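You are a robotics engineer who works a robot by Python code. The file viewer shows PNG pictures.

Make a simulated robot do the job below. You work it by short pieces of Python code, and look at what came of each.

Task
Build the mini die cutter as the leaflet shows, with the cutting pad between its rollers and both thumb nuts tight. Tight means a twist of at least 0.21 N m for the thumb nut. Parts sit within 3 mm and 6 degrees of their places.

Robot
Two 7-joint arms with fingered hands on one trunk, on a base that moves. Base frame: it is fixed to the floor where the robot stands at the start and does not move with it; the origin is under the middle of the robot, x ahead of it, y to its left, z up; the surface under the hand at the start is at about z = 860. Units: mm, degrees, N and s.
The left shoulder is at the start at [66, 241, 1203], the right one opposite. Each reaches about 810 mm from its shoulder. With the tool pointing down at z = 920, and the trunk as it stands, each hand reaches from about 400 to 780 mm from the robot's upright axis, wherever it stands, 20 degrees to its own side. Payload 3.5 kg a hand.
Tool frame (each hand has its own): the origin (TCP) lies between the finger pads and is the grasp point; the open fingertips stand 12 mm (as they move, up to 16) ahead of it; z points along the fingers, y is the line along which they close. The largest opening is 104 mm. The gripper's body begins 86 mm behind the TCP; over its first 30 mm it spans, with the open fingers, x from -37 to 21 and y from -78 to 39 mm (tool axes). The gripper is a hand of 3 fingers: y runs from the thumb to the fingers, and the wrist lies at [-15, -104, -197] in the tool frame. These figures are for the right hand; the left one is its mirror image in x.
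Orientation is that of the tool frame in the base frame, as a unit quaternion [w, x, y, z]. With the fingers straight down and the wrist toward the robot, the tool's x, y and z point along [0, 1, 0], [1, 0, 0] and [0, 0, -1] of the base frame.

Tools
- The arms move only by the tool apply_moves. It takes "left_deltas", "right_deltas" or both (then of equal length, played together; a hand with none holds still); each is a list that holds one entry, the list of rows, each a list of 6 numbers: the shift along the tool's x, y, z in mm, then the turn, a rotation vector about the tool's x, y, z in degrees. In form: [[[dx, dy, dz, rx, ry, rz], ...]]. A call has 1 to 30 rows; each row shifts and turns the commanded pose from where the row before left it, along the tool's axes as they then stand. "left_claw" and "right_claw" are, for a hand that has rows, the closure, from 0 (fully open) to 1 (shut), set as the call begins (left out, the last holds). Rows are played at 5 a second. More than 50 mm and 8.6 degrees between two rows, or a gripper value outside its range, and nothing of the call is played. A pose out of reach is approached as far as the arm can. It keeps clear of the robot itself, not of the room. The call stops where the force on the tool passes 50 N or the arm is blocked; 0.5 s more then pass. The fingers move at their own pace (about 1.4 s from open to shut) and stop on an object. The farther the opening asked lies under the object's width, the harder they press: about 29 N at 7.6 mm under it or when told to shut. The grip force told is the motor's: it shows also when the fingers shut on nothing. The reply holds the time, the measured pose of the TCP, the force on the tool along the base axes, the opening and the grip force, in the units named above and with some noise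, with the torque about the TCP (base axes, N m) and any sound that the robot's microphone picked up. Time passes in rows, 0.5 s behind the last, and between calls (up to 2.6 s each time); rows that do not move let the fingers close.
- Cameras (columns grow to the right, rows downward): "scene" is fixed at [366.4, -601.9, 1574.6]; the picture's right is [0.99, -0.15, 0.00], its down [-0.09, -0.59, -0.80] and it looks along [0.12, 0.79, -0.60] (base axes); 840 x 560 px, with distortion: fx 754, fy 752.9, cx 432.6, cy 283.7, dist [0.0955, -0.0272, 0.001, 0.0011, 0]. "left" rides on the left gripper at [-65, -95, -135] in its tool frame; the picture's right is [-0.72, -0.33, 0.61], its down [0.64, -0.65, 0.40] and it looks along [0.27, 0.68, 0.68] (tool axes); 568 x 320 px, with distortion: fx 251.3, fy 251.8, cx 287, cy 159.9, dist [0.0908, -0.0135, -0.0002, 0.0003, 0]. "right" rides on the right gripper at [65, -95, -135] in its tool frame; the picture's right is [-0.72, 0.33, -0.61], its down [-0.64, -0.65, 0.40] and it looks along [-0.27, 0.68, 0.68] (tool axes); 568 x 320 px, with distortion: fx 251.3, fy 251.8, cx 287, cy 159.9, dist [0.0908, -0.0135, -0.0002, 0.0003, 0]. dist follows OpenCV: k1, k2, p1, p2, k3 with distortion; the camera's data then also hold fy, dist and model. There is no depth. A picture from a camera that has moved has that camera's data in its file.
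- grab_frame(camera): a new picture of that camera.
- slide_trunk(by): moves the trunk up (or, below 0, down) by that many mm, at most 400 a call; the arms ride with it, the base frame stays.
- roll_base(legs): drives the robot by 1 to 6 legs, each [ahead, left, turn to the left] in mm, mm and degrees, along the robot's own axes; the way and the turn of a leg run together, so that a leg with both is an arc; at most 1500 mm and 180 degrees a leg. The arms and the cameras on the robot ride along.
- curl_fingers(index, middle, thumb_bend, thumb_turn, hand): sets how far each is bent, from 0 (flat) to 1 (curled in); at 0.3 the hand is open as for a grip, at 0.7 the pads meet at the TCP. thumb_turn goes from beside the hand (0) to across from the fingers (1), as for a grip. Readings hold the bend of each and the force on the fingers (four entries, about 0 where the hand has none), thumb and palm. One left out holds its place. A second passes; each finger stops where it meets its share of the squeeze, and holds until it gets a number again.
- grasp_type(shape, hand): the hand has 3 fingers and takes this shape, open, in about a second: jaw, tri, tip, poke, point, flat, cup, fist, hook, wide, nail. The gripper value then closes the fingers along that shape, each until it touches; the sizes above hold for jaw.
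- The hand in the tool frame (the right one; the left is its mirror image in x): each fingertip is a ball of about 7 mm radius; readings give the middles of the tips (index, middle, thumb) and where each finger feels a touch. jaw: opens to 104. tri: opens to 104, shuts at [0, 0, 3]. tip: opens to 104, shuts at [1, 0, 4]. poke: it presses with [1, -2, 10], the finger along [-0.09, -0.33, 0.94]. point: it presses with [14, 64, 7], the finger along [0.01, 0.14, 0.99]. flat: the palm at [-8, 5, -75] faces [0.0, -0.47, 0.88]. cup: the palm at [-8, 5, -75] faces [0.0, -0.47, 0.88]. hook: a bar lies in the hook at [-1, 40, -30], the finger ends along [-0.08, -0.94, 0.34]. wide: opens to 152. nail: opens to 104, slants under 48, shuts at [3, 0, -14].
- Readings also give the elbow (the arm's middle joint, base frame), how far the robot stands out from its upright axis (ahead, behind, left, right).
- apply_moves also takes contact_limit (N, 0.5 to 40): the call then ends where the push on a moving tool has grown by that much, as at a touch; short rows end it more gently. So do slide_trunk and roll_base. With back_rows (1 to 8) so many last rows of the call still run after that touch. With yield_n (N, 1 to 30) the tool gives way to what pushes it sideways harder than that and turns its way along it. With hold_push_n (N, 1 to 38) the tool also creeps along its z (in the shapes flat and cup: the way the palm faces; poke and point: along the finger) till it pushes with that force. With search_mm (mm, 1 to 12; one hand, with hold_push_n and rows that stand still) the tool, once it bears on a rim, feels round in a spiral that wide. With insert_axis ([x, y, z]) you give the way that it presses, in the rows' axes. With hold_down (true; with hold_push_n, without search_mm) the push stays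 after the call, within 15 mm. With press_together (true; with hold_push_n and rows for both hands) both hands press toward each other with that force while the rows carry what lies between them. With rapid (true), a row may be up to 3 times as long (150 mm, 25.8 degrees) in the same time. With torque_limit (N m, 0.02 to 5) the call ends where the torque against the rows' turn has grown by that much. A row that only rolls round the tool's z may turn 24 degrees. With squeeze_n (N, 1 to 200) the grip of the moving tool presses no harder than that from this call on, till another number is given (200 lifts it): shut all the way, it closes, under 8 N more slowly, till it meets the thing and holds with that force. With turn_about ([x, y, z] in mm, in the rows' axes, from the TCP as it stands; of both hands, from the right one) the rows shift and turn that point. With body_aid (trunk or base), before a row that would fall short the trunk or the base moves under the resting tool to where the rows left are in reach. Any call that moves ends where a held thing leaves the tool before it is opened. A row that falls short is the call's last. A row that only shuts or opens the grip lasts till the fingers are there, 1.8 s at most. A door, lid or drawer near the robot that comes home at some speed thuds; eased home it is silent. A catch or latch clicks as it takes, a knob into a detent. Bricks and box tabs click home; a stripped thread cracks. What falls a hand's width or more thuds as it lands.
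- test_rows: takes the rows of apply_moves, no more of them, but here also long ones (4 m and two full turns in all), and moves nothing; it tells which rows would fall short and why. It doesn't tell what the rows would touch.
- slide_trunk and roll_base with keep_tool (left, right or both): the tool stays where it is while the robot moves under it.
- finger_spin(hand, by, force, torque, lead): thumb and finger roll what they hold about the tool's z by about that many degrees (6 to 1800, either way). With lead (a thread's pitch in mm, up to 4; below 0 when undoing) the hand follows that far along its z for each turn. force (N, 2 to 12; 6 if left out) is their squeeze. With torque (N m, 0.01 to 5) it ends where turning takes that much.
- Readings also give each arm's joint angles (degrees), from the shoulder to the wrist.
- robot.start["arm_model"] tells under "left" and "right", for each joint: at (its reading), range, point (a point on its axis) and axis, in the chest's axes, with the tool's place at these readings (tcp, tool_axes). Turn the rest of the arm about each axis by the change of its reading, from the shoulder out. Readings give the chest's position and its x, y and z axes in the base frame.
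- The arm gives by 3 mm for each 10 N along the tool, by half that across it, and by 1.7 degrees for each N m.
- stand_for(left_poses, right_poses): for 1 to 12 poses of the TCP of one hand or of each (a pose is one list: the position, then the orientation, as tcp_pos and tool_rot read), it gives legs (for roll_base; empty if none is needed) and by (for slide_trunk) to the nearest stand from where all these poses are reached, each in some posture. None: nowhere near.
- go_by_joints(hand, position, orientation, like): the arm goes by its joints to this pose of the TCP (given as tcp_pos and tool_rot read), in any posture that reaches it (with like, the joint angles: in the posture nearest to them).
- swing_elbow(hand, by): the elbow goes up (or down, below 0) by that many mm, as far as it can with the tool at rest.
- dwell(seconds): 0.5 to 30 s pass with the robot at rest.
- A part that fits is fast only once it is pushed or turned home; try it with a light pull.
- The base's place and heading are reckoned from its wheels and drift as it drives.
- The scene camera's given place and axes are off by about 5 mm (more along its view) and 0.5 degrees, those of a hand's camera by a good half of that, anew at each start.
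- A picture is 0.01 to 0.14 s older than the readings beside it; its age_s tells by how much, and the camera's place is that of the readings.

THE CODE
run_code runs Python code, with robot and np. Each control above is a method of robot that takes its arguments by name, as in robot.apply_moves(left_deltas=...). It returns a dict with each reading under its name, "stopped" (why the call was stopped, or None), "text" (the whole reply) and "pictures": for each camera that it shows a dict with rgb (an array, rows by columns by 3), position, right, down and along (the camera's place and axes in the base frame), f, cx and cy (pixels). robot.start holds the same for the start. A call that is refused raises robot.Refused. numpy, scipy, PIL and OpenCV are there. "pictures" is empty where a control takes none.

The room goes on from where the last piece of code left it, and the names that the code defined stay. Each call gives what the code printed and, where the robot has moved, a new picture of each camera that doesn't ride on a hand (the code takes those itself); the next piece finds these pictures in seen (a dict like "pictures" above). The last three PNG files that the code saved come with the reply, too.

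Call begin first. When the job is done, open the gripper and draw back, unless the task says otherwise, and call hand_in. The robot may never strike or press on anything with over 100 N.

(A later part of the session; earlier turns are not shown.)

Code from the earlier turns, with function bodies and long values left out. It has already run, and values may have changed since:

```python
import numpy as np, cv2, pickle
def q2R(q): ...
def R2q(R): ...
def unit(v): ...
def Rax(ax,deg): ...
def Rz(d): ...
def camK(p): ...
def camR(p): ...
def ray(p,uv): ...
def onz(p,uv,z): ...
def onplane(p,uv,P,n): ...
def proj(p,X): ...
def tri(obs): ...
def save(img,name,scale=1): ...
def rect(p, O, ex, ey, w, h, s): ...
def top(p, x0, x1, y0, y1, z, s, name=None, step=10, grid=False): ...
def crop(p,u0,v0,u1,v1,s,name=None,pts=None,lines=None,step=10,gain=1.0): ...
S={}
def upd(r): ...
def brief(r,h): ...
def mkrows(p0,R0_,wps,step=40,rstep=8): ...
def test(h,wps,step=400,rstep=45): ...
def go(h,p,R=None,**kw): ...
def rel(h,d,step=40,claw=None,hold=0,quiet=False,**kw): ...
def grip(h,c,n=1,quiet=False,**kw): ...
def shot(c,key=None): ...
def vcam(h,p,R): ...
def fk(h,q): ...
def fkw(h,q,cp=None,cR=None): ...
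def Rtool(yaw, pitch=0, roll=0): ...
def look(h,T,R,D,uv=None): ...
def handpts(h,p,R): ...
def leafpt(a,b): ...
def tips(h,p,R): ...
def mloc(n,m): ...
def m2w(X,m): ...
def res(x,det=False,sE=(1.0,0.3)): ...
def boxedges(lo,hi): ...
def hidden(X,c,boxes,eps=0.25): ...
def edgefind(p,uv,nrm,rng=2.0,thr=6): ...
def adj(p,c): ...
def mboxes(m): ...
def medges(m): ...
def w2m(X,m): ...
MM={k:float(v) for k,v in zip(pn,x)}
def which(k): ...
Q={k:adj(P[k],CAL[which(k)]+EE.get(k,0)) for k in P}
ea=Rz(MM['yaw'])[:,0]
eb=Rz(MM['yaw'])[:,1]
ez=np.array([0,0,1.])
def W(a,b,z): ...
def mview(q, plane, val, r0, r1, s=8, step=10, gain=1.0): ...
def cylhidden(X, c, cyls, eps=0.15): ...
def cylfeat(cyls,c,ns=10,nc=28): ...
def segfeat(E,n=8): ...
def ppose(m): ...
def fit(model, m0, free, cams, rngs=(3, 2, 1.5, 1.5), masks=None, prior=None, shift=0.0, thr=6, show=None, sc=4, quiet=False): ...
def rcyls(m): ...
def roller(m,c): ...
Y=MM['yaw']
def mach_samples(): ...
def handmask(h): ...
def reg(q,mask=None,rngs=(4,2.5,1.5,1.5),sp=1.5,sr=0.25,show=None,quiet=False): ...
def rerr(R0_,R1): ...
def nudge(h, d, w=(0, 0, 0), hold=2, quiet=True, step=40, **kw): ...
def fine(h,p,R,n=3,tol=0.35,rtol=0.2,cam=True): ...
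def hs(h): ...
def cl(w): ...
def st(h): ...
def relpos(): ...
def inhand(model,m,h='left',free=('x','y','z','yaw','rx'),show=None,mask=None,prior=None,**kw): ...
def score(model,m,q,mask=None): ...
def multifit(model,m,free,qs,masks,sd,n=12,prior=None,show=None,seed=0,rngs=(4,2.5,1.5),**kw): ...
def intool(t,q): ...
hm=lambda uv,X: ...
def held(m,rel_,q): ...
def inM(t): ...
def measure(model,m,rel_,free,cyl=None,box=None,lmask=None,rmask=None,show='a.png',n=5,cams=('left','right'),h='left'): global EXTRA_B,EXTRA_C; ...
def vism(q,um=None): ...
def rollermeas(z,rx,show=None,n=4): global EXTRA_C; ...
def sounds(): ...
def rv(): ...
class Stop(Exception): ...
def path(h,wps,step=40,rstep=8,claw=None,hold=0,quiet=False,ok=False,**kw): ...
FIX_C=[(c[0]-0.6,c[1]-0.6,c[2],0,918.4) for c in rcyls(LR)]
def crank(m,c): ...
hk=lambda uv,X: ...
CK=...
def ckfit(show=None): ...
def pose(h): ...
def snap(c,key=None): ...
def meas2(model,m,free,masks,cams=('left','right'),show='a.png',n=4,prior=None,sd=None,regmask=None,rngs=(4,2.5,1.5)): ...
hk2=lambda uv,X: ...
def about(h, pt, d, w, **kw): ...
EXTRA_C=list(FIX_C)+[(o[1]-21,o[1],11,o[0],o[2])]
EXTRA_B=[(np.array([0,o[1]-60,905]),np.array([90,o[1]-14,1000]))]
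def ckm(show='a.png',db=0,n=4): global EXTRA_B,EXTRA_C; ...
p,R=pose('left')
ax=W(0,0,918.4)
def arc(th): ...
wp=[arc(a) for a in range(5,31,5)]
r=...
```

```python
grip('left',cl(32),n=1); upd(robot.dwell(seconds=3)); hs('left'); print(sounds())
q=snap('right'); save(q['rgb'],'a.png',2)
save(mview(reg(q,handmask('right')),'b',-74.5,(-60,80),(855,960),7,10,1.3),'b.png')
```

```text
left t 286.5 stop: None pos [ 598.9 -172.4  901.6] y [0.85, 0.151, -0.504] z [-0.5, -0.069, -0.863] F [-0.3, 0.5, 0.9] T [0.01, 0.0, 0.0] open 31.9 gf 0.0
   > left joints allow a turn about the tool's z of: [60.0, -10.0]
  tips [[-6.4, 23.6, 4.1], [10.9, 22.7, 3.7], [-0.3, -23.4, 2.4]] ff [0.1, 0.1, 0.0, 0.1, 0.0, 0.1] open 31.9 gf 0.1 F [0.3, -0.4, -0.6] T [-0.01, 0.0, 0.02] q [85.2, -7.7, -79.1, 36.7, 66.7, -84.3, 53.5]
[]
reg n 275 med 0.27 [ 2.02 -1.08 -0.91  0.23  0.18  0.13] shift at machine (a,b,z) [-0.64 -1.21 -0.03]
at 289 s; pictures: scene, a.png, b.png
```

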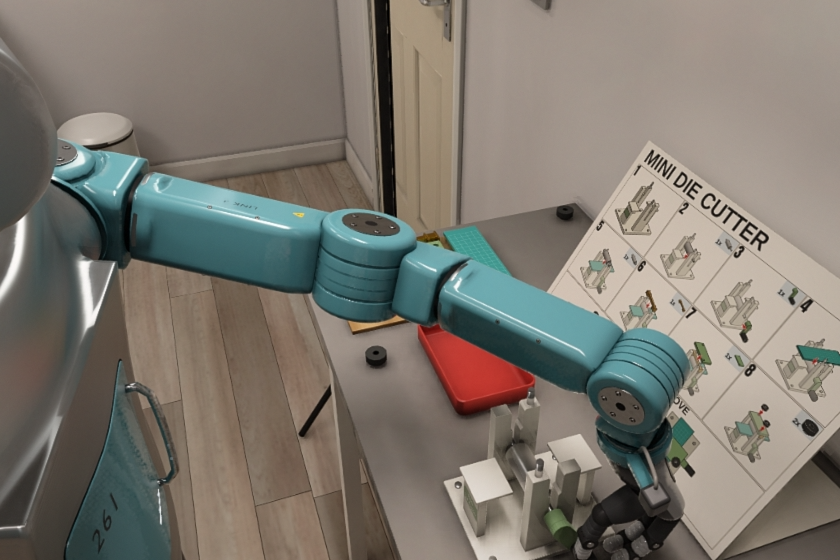

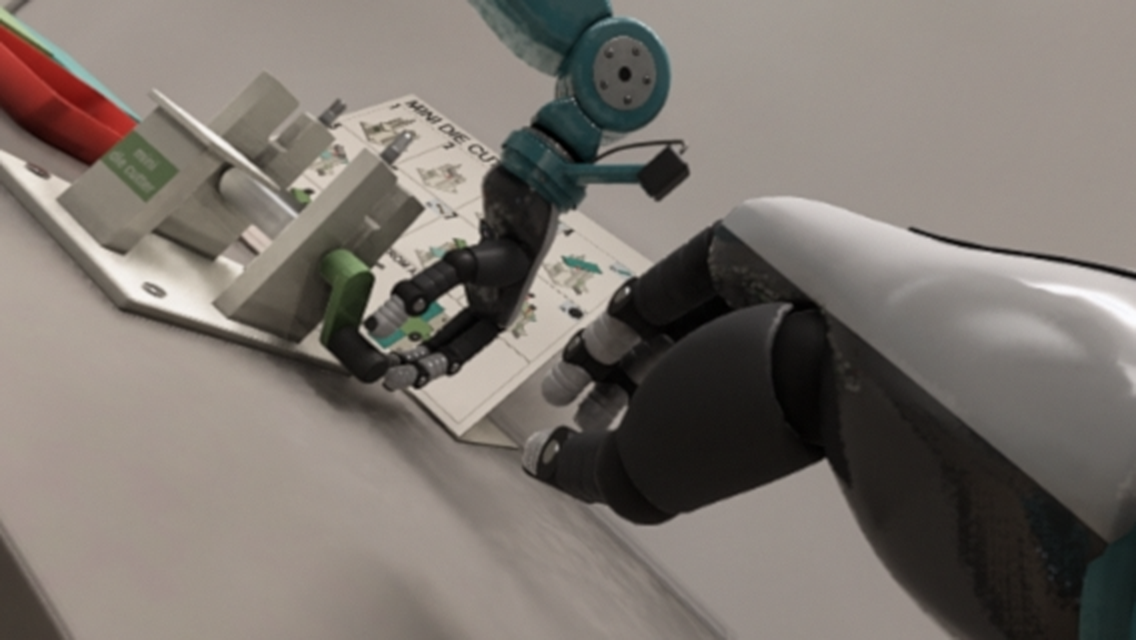

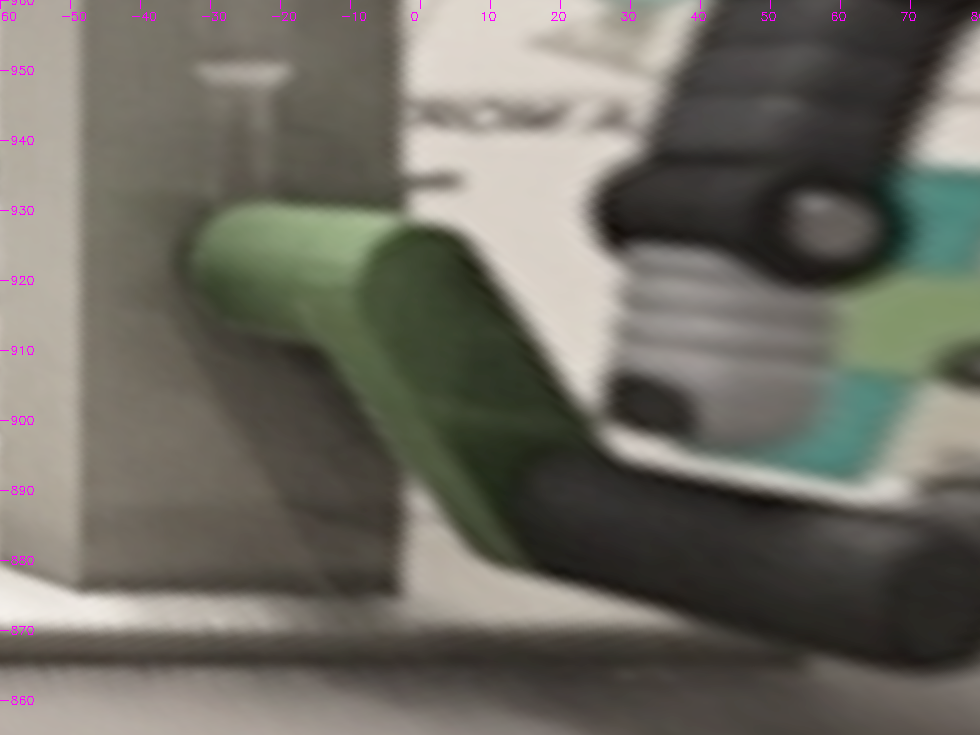

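```python
def ckangle(ry,show='a.png',cams=('right','scene')):
    global EXTRA_C,EXTRA_B
    m=dict(CK,yaw=Y,rx=0,ry=ry); m['x'],m['y'],m['z']=W(0,-53.6,918.4)
    EXTRA_C=list(FIX_C)+[(-75,-53,11,0,918.4),(-107,-53,16,38.7*np.cos(np.radians(ry)),918.4-38.7*np.sin(np.radians(ry))),(-75,-53,12,19*np.cos(np.radians(ry)),918.4-19*np.sin(np.radians(ry)))]; EXTRA_B=[]
    return meas2(crank,m,['x','y','z','ry'],{},cams=cams,show=show,n=5,prior=dict(x=1,y=1,z=1,ry=10),sd=dict(x=.3,y=.3,z=.3,ry=4))
t,qs=ckangle(57)
nudge('left',-3*eb-3*ez); p,R=pose('left'); tp=w2m(p+np.array(S['left_fingertips'])@R.T,MM); print(tp)
nudge('left',-(tp[:2,0].mean()-21)*ea-2*ez,step=1.5,contact_limit=4,hold=3,quiet=False)
t,qs=ckangle(83,'b.png')
```

```text
reg n 274 med 0.24 [ 1.6  -0.6  -0.9   0.15  0.11  0.11] shift at machine (a,b,z) [-0.6  -1.18  0.05]
reg n 353 med 0.15 [ 0.38  0.16  0.29  0.01  0.03 -0.01] shift at machine (a,b,z) [-0.01  0.07 -0.44]
score 0.55
  cam 0 140 med 0.27 []
  cam 1 79 med 0.18 []
{'x': (556.07, 0.08), 'y': (-144.36, 0.09), 'z': (918.36, 0.1), 'ry': (55.82, 0.2)}
in frame: a 0.48 b -53.71 z 918.36 yaw 0.00 rx 0.00 ry 55.82
[[  54.74 -102.25  881.45]
 [  54.66  -84.96  882.55]
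 [  15.19  -95.45  906.72]]
left t 295.5 stop: None pos [ 567.5 -181.5  894.6] y [0.85, 0.151, -0.504] z [-0.5, -0.069, -0.863] F [-0.6, 0.0, 0.7] T [0.03, 0.03, 0.03] open 32.3 gf 0.0
   > left joints allow a turn about the tool's z of: [80.0, -30.0]
reg n 258 med 0.24 [ 1.42 -0.44 -0.62  0.14  0.13  0.04] shift at machine (a,b,z) [-0.44 -0.96 -0.03]
reg n 333 med 0.2 [ 0.41 -0.26  0.31  0.04  0.03  0.  ] shift at machine (a,b,z) [ 0.    0.03 -0.38]
score 0.4
  cam 0 124 med 0.34 []
  cam 1 52 med 0.22 []
{'x': (555.56, 0.11), 'y': (-144.58, 0.16), 'z': (918.47, 0.12), 'ry': (85.04, 0.34)}
in frame: a -0.07 b -53.82 z 918.47 yaw 0.00 rx 0.00 ry 85.04
at 296 s; pictures: scene, a.png, b.png
```

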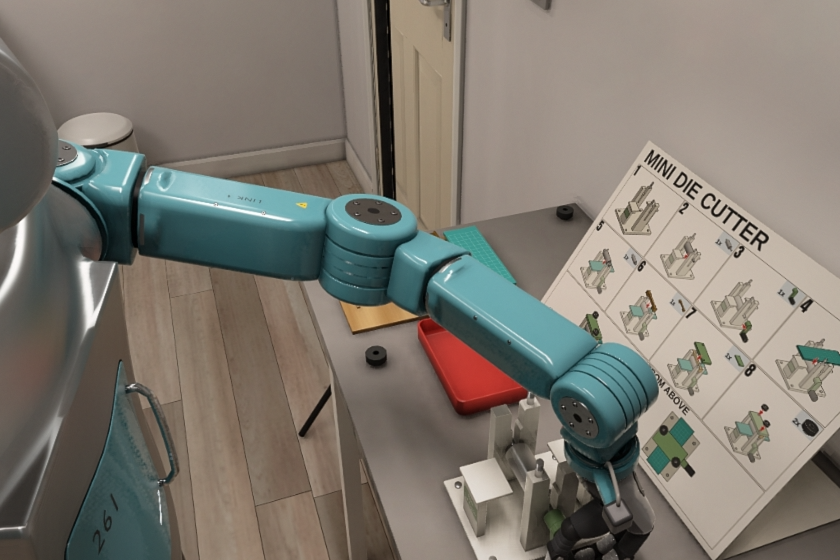

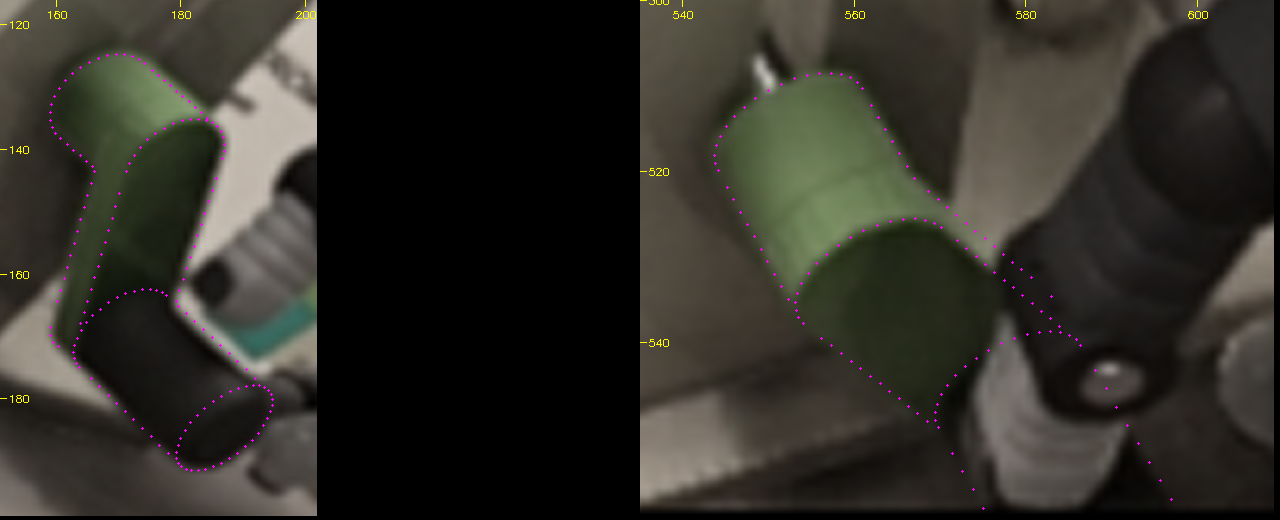

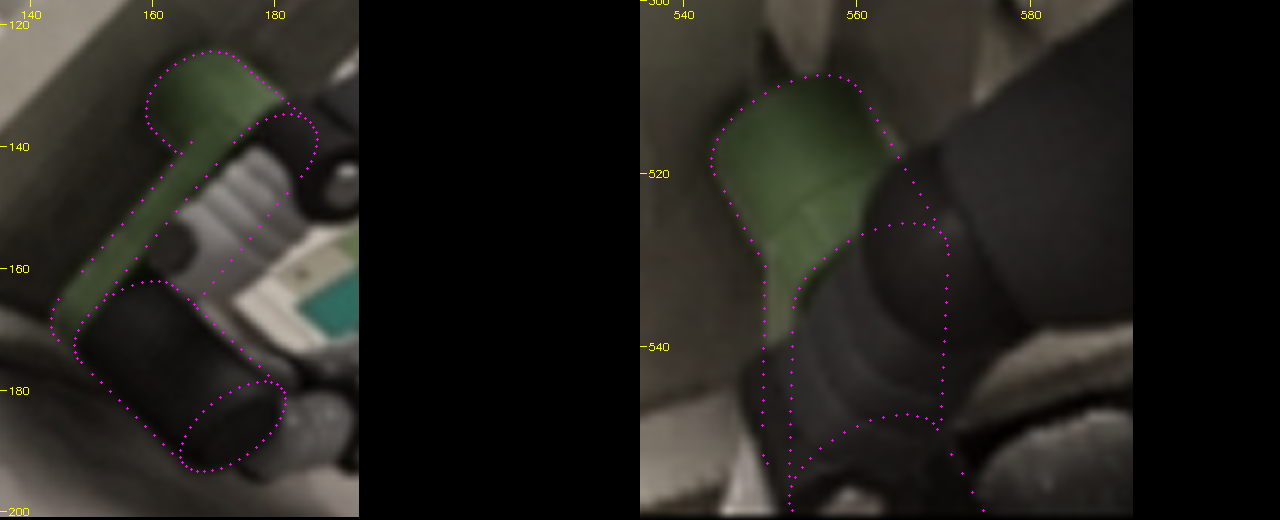

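```python
nudge('left',-3.3*ea,step=0.6,contact_limit=4,hold=2)
nudge('left',18*ea+4*ez-4*eb,step=4,contact_limit=4,hold=0)
p,R=pose('left')
path('left',[(p+15*ea+30*ez-10*eb,R),(W(45,-115,1000),Rtool(Y,-10)),(W(20,-110,1050),Rtool(Y))],step=20,hold=2)
t,qs=ckangle(90,'b.png'); save(qs[0]['rgb'],'a.png',2)
```

```text
left t 301.1 stop: None pos [ 585.8 -192.4 1048.5] y [0.981, 0.194, 0.002] z [0.004, -0.008, -1.0] F [0.6, 0.0, 0.0] T [-0.01, 0.0, 0.02] open 32.3 gf 0.0
   > left joints allow a turn about the tool's z of: [120.0, -50.0]
reg n 260 med 0.24 [ 1.24 -0.08 -0.9   0.08  0.08 -0.  ] shift at machine (a,b,z) [-0.65 -1.13  0.12]
reg n 325 med 0.2 [ 0.33  0.35  0.4  -0.    0.03  0.03] shift at machine (a,b,z) [ 0.12  0.19 -0.47]
score 0.62
  cam 0 137 med 0.25 []
  cam 1 99 med 0.17 []
{'x': (556.04, 0.08), 'y': (-144.38, 0.1), 'z': (918.46, 0.09), 'ry': (91.25, 0.22)}
in frame: a 0.45 b -53.72 z 918.46 yaw 0.00 rx 0.00 ry 91.25
at 301 s; pictures: scene, b.png, a.png
```

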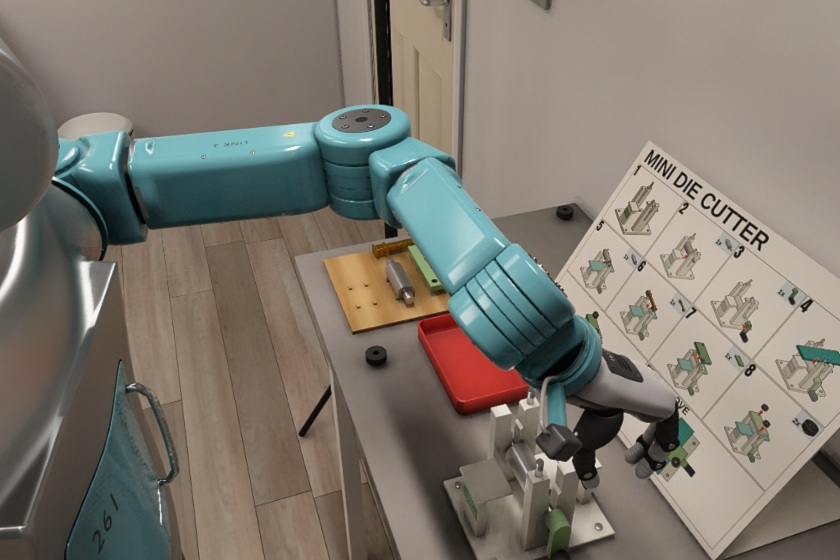

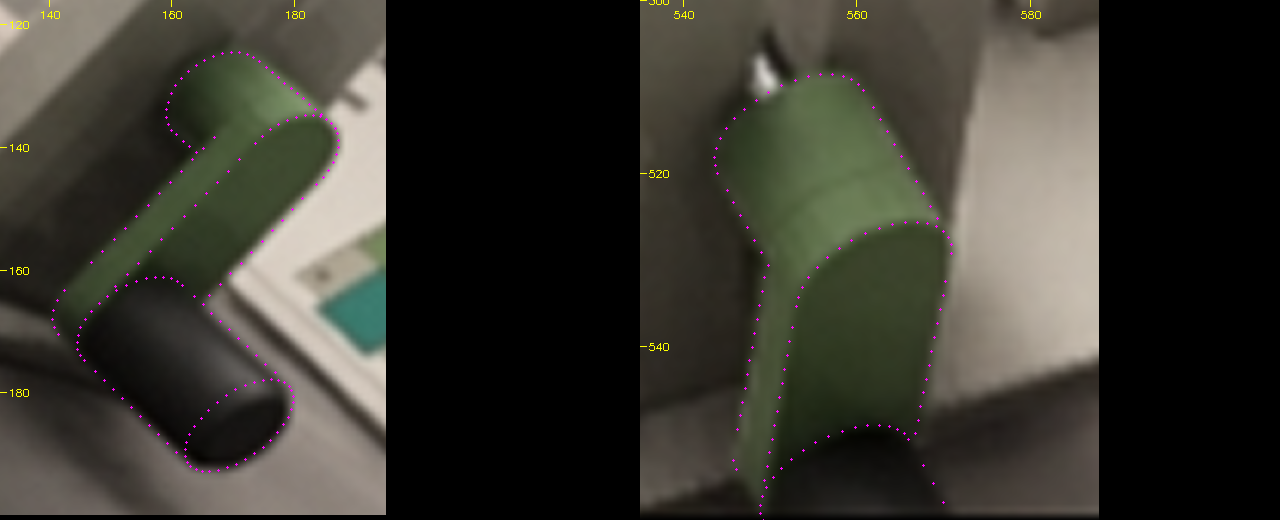

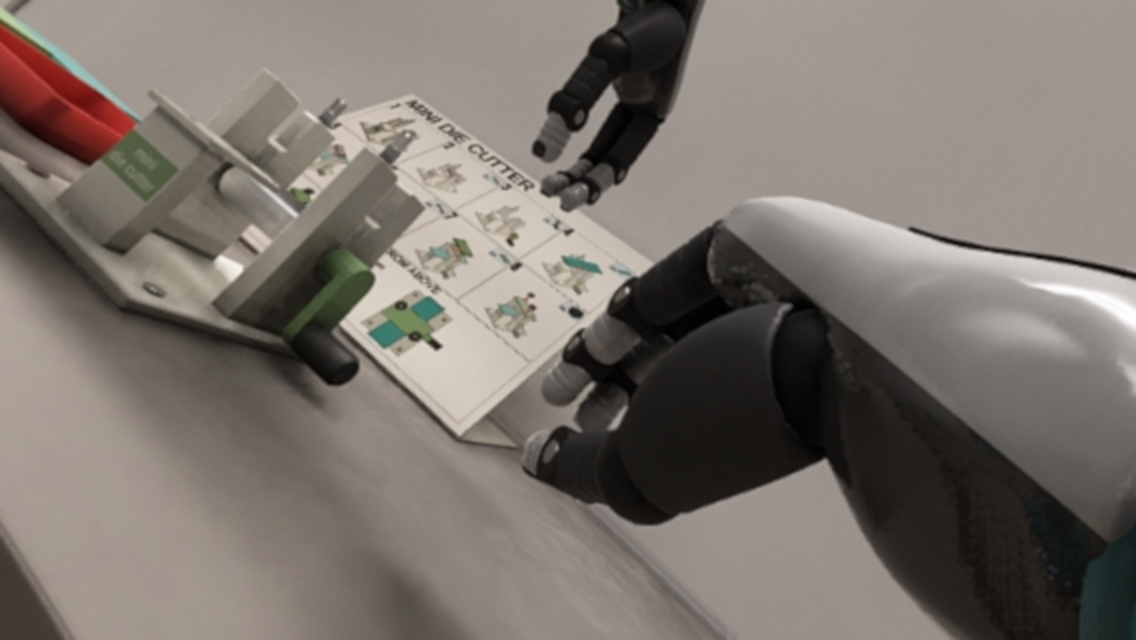

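```python
FIX_C+= [(-75,-53,10.5,0,918.4),(-107,-67,10.5,0,879.7)]; FIX_B=[(np.array([-10,-75,880]),np.array([10,-67,918]))]
ims=[mview(Q[k],'z',885,(340,560),(-30,190),3.4,20) for k in ['p1','p6','s3','p4']]
save(np.vstack([np.hstack(ims[:2]),np.hstack(ims[2:])]),'a.png')
q=Q['p6']; crop(q,310,190,480,290,8,'b.png',gain=1.3)
q=Q['p5']; crop(q,340,90,550,190,7,'c.png',gain=1.5)
```

```text
at 301 s; pictures: a.png, b.png, c.png
```

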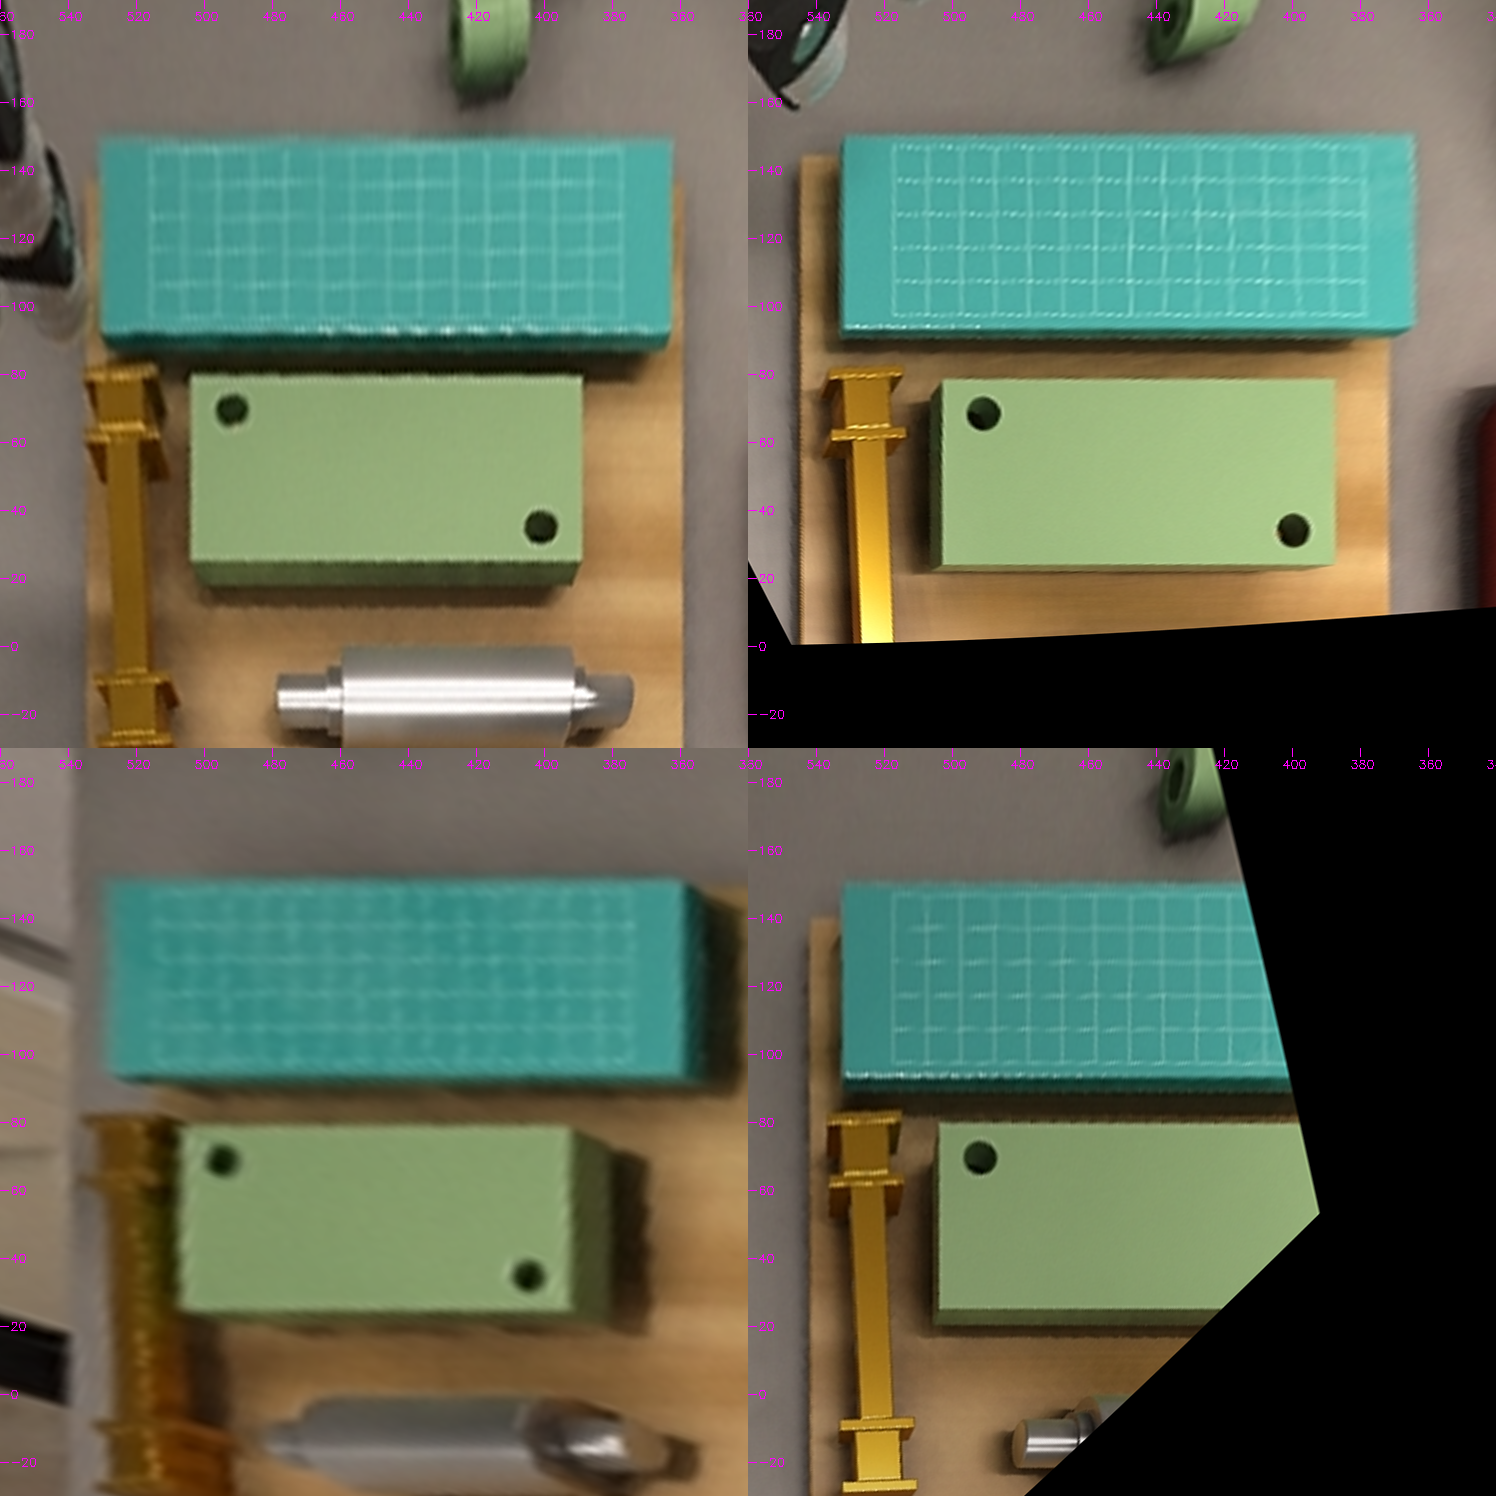

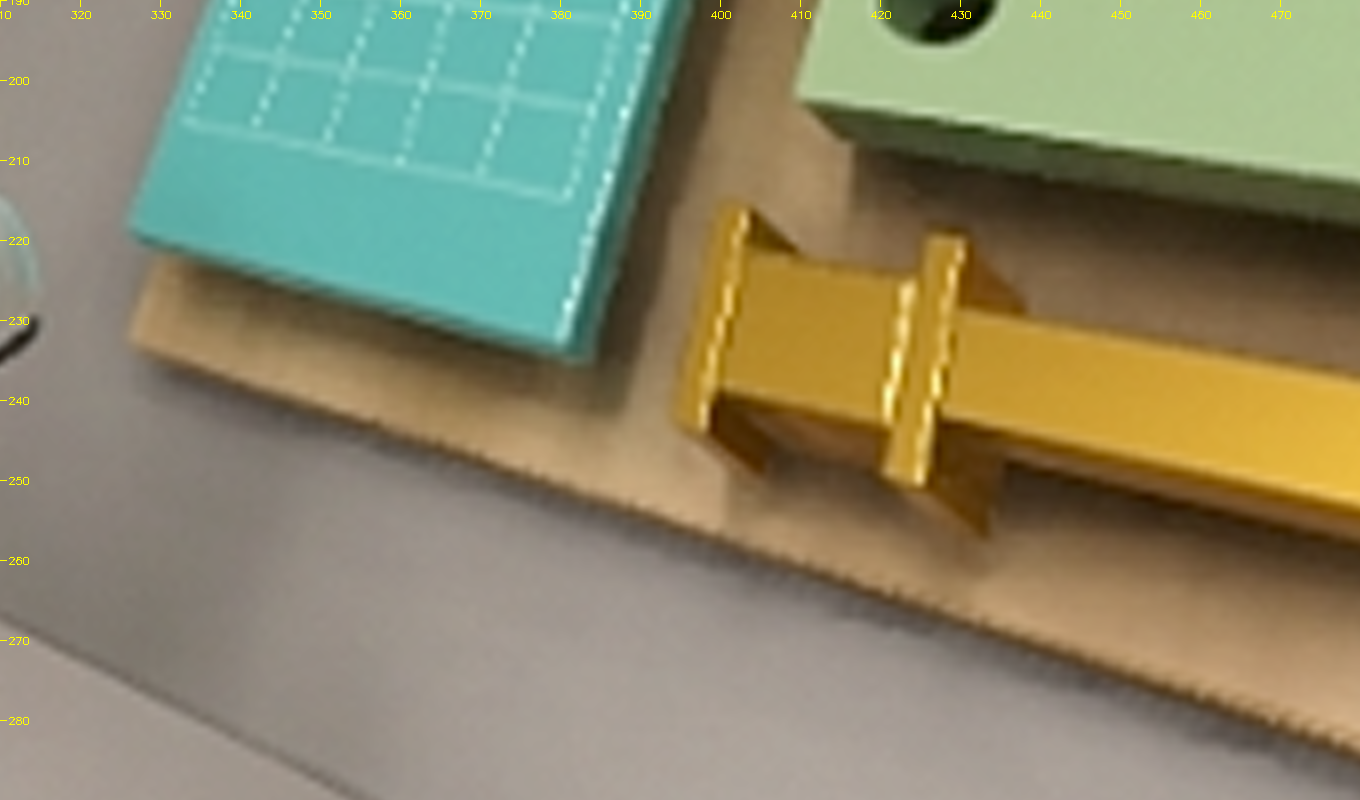

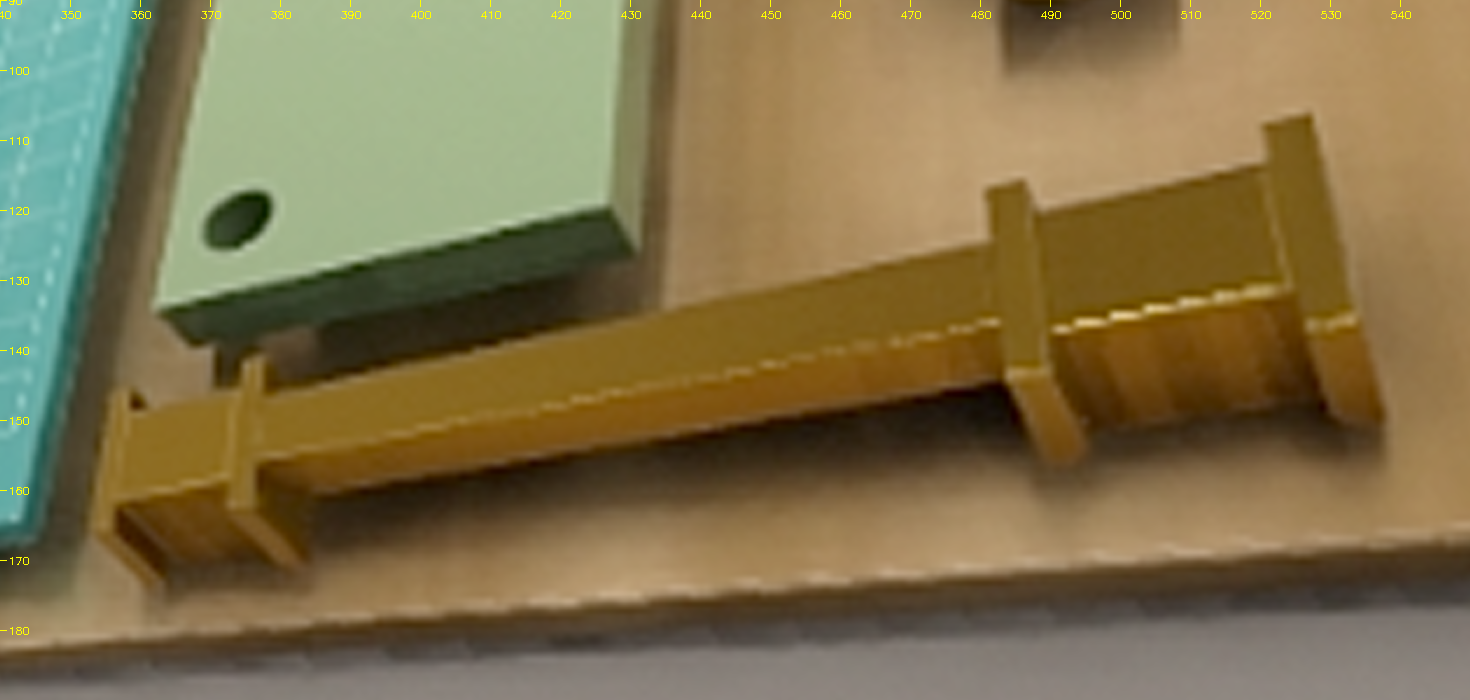

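```python
def boxmodel(B,c,extraX=None,extraT=None,dens=4.0):
    X=[];T=[]
    for lo,hi in B:
        for A,Bp in boxedges(np.array(lo,float),np.array(hi,float)):
            L=np.linalg.norm(A-Bp); n=14 if L>45 else (5 if L>12.5 else 2)
            for t in np.linspace(0.15,0.85,n) if n<10 else np.linspace(0.04,0.96,n): X.append(A+(Bp-A)*t);T.append((Bp-A)/L)
    X=np.array(X);T=np.array(T)
    if extraX is not None: X=np.vstack([X,extraX]);T=np.vstack([T,extraT])
    return X,T,~hidden(X,c,[(np.array(l,float),np.array(h,float)) for l,h in B],0.12)
def pad(m,c):
    E=[((x,-70,0),(x,70,0)) for x in()]
    return boxmodel([((-m['hw'],-m['hl'],-m['th']),(m['hw'],m['hl'],0))],c)
def lid(m,c):
    a=np.linspace(0,2*np.pi,20,endpoint=False); X=[];T=[]
    for s in(-1,1): X.append(np.stack([s*m['sa']+m['rh']*np.cos(a),s*m['sb']+m['rh']*np.sin(a),0*a],1));T.append(np.stack([-np.sin(a),np.cos(a),0*a],1))
    return boxmodel([((-m['hw'],-m['hl'],-m['th']),(m['hw'],m['hl'],0))],c,np.vstack(X),np.vstack(T))
def yokeB(m):
    B=[((-m['wb'],-m['f0'],-m['tb']),(m['wb'],m['f0'],0))]
    for s in(-1,1):
        for y0,y1,w in[(m['f0'],m['f1'],m['wf']),(m['f1'],m['f2'],m['wk']),(m['f2'],m['f3'],m['wf'])]:
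            B.append(((-w,min(s*y0,s*y1),-m['th']),(w,max(s*y0,s*y1),0)))
    return B
def yoke(m,c):
    E=[]
    wb,wk,wf,f0,f1,f2,f3,tb,th=[m[k] for k in('wb','wk','wf','f0','f1','f2','f3','tb','th')]
    X=[];T=[]
    def add(A,B,n):
        A=np.array(A,float);B=np.array(B,float)
        for t in np.linspace(0.15,0.85,n): X.append(A+(B-A)*t);T.append(unit(B-A))
    for u in(-1,1):
        for z in(0,-tb): add((u*wb,-f0,z),(u*wb,f0,z),14)
        for s in(-1,1):
            for z in(0,-th):
                add((u*wk,s*f1,z),(u*wk,s*f2,z),5)
                for y0,y1 in[(f0,f1),(f2,f3)]: add((u*wf,s*y0,z),(u*wf,s*y1,z),1)
                for y in(f0,f1,f2): add((u*(wk+.3),s*y,z),(u*wf,s*y,z),2)
                add((0,s*f3,z),(u*wf,s*f3,z),4)
            for y in(f0,f1,f2,f3): add((u*wf,s*y,0),(u*wf,s*y,-th),4)
    X=np.array(X);T=np.array(T)
    return X,T,~hidden(X,c,[(np.array(l,float),np.array(h,float)) for l,h in yokeB(m)],0.12)
o=W(122,447.5,885)
PD=fit(pad,dict(x=o[0],y=o[1],z=885,yaw=Y,rx=0,ry=0,hw=28.5,hl=84.5,th=6),['x','y','z','yaw','hw','hl','th'],[Q[k] for k in['p1','p4','p5','p6','s3']],shift=0.8,show='a.png')
o=W(52,446,885)
LD=fit(lid,dict(x=o[0],y=o[1],z=885,yaw=Y,rx=0,ry=0,hw=27,hl=57.5,th=10,sa=17,sb=45,rh=4.8),['x','y','z','yaw','hw','hl','th','sa','sb','rh'],[Q[k] for k in['p1','p4','p5','p6','s3']],shift=0.8,show='b.png')
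o=W(27,523.5,885)
YK=fit(yoke,dict(x=o[0],y=o[1],z=885,yaw=Y-90+2.5,rx=0,ry=0,wb=5,wk=6.7,wf=10.5,f0=34.5,f1=37.5,f2=52.8,f3=55.8,tb=10,th=18),['x','y','z','yaw','wb','wk','wf','f0','f1','f2','f3','tb','th'],[Q[k] for k in['p1','p4','p5','p6']],masks=[None]*4,shift=0.8,show='c.png',rngs=(3,2,1.5,1.2,1.2))
```

```text
cam 0 106 med 0.06 [0.16 0.56 0.23]
  cam 1 64 med 0.07 [ 0.01 -0.42 -0.23]
  cam 2 90 med 0.07 [-0.65 -0.55 -0.03]
  cam 3 104 med 0.04 [0.1  0.56 0.01]
  cam 4 104 med 0.03 [ 0.08 -0.04  0.03]
{'x': (580.64, 0.31), 'y': (370.71, 0.37), 'z': (882.57, 0.31), 'yaw': (11.15, 0.04), 'hw': (28.81, 0.06), 'hl': (84.96, 0.12), 'th': (0.06, 0.09)}
  cam 0 114 med 0.08 [0.14 0.53 0.07]
  cam 1 72 med 0.06 [-0.11 -0.25 -0.12]
  cam 2 124 med 0.09 [-0.61 -0.48  0.21]
  cam 3 130 med 0.13 [ 0.23  0.4  -0.09]
  cam 4 115 med 0.12 [ 0.12 -0.08 -0.05]
{'x': (509.0, 0.27), 'y': (356.7, 0.31), 'z': (886.97, 0.32), 'yaw': (11.08, 0.04), 'hw': (26.98, 0.05), 'hl': (57.09, 0.09), 'th': (9.73, 0.1), 'sa': (16.99, 0.06), 'sb': (45.1, 0.08), 'rh': (4.73, 0.03)}
  cam 0 162 med 0.2 [0.12 0.09 0.23]
  cam 1 175 med 0.24 [-0.19 -0.21  0.01]
  cam 2 168 med 0.17 [-0.31 -0.29 -0.49]
  cam 3 101 med 0.15 [0.46 0.6  0.1 ]
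{'x': (471.27, 0.42), 'y': (427.09, 0.27), 'z': (884.0, 0.65), 'yaw': (-76.43, 0.04), 'wb': (4.69, 0.04), 'wk': (6.73, 0.06), 'wf': (10.96, 0.05), 'f0': (34.58, 0.12), 'f1': (37.6, 0.13), 'f2': (52.89, 0.17), 'f3': (55.9, 0.18), 'tb': (9.19, 0.17), 'th': (14.06, 0.2)}
at 301 s; pictures: a.png, b.png, c.png
```

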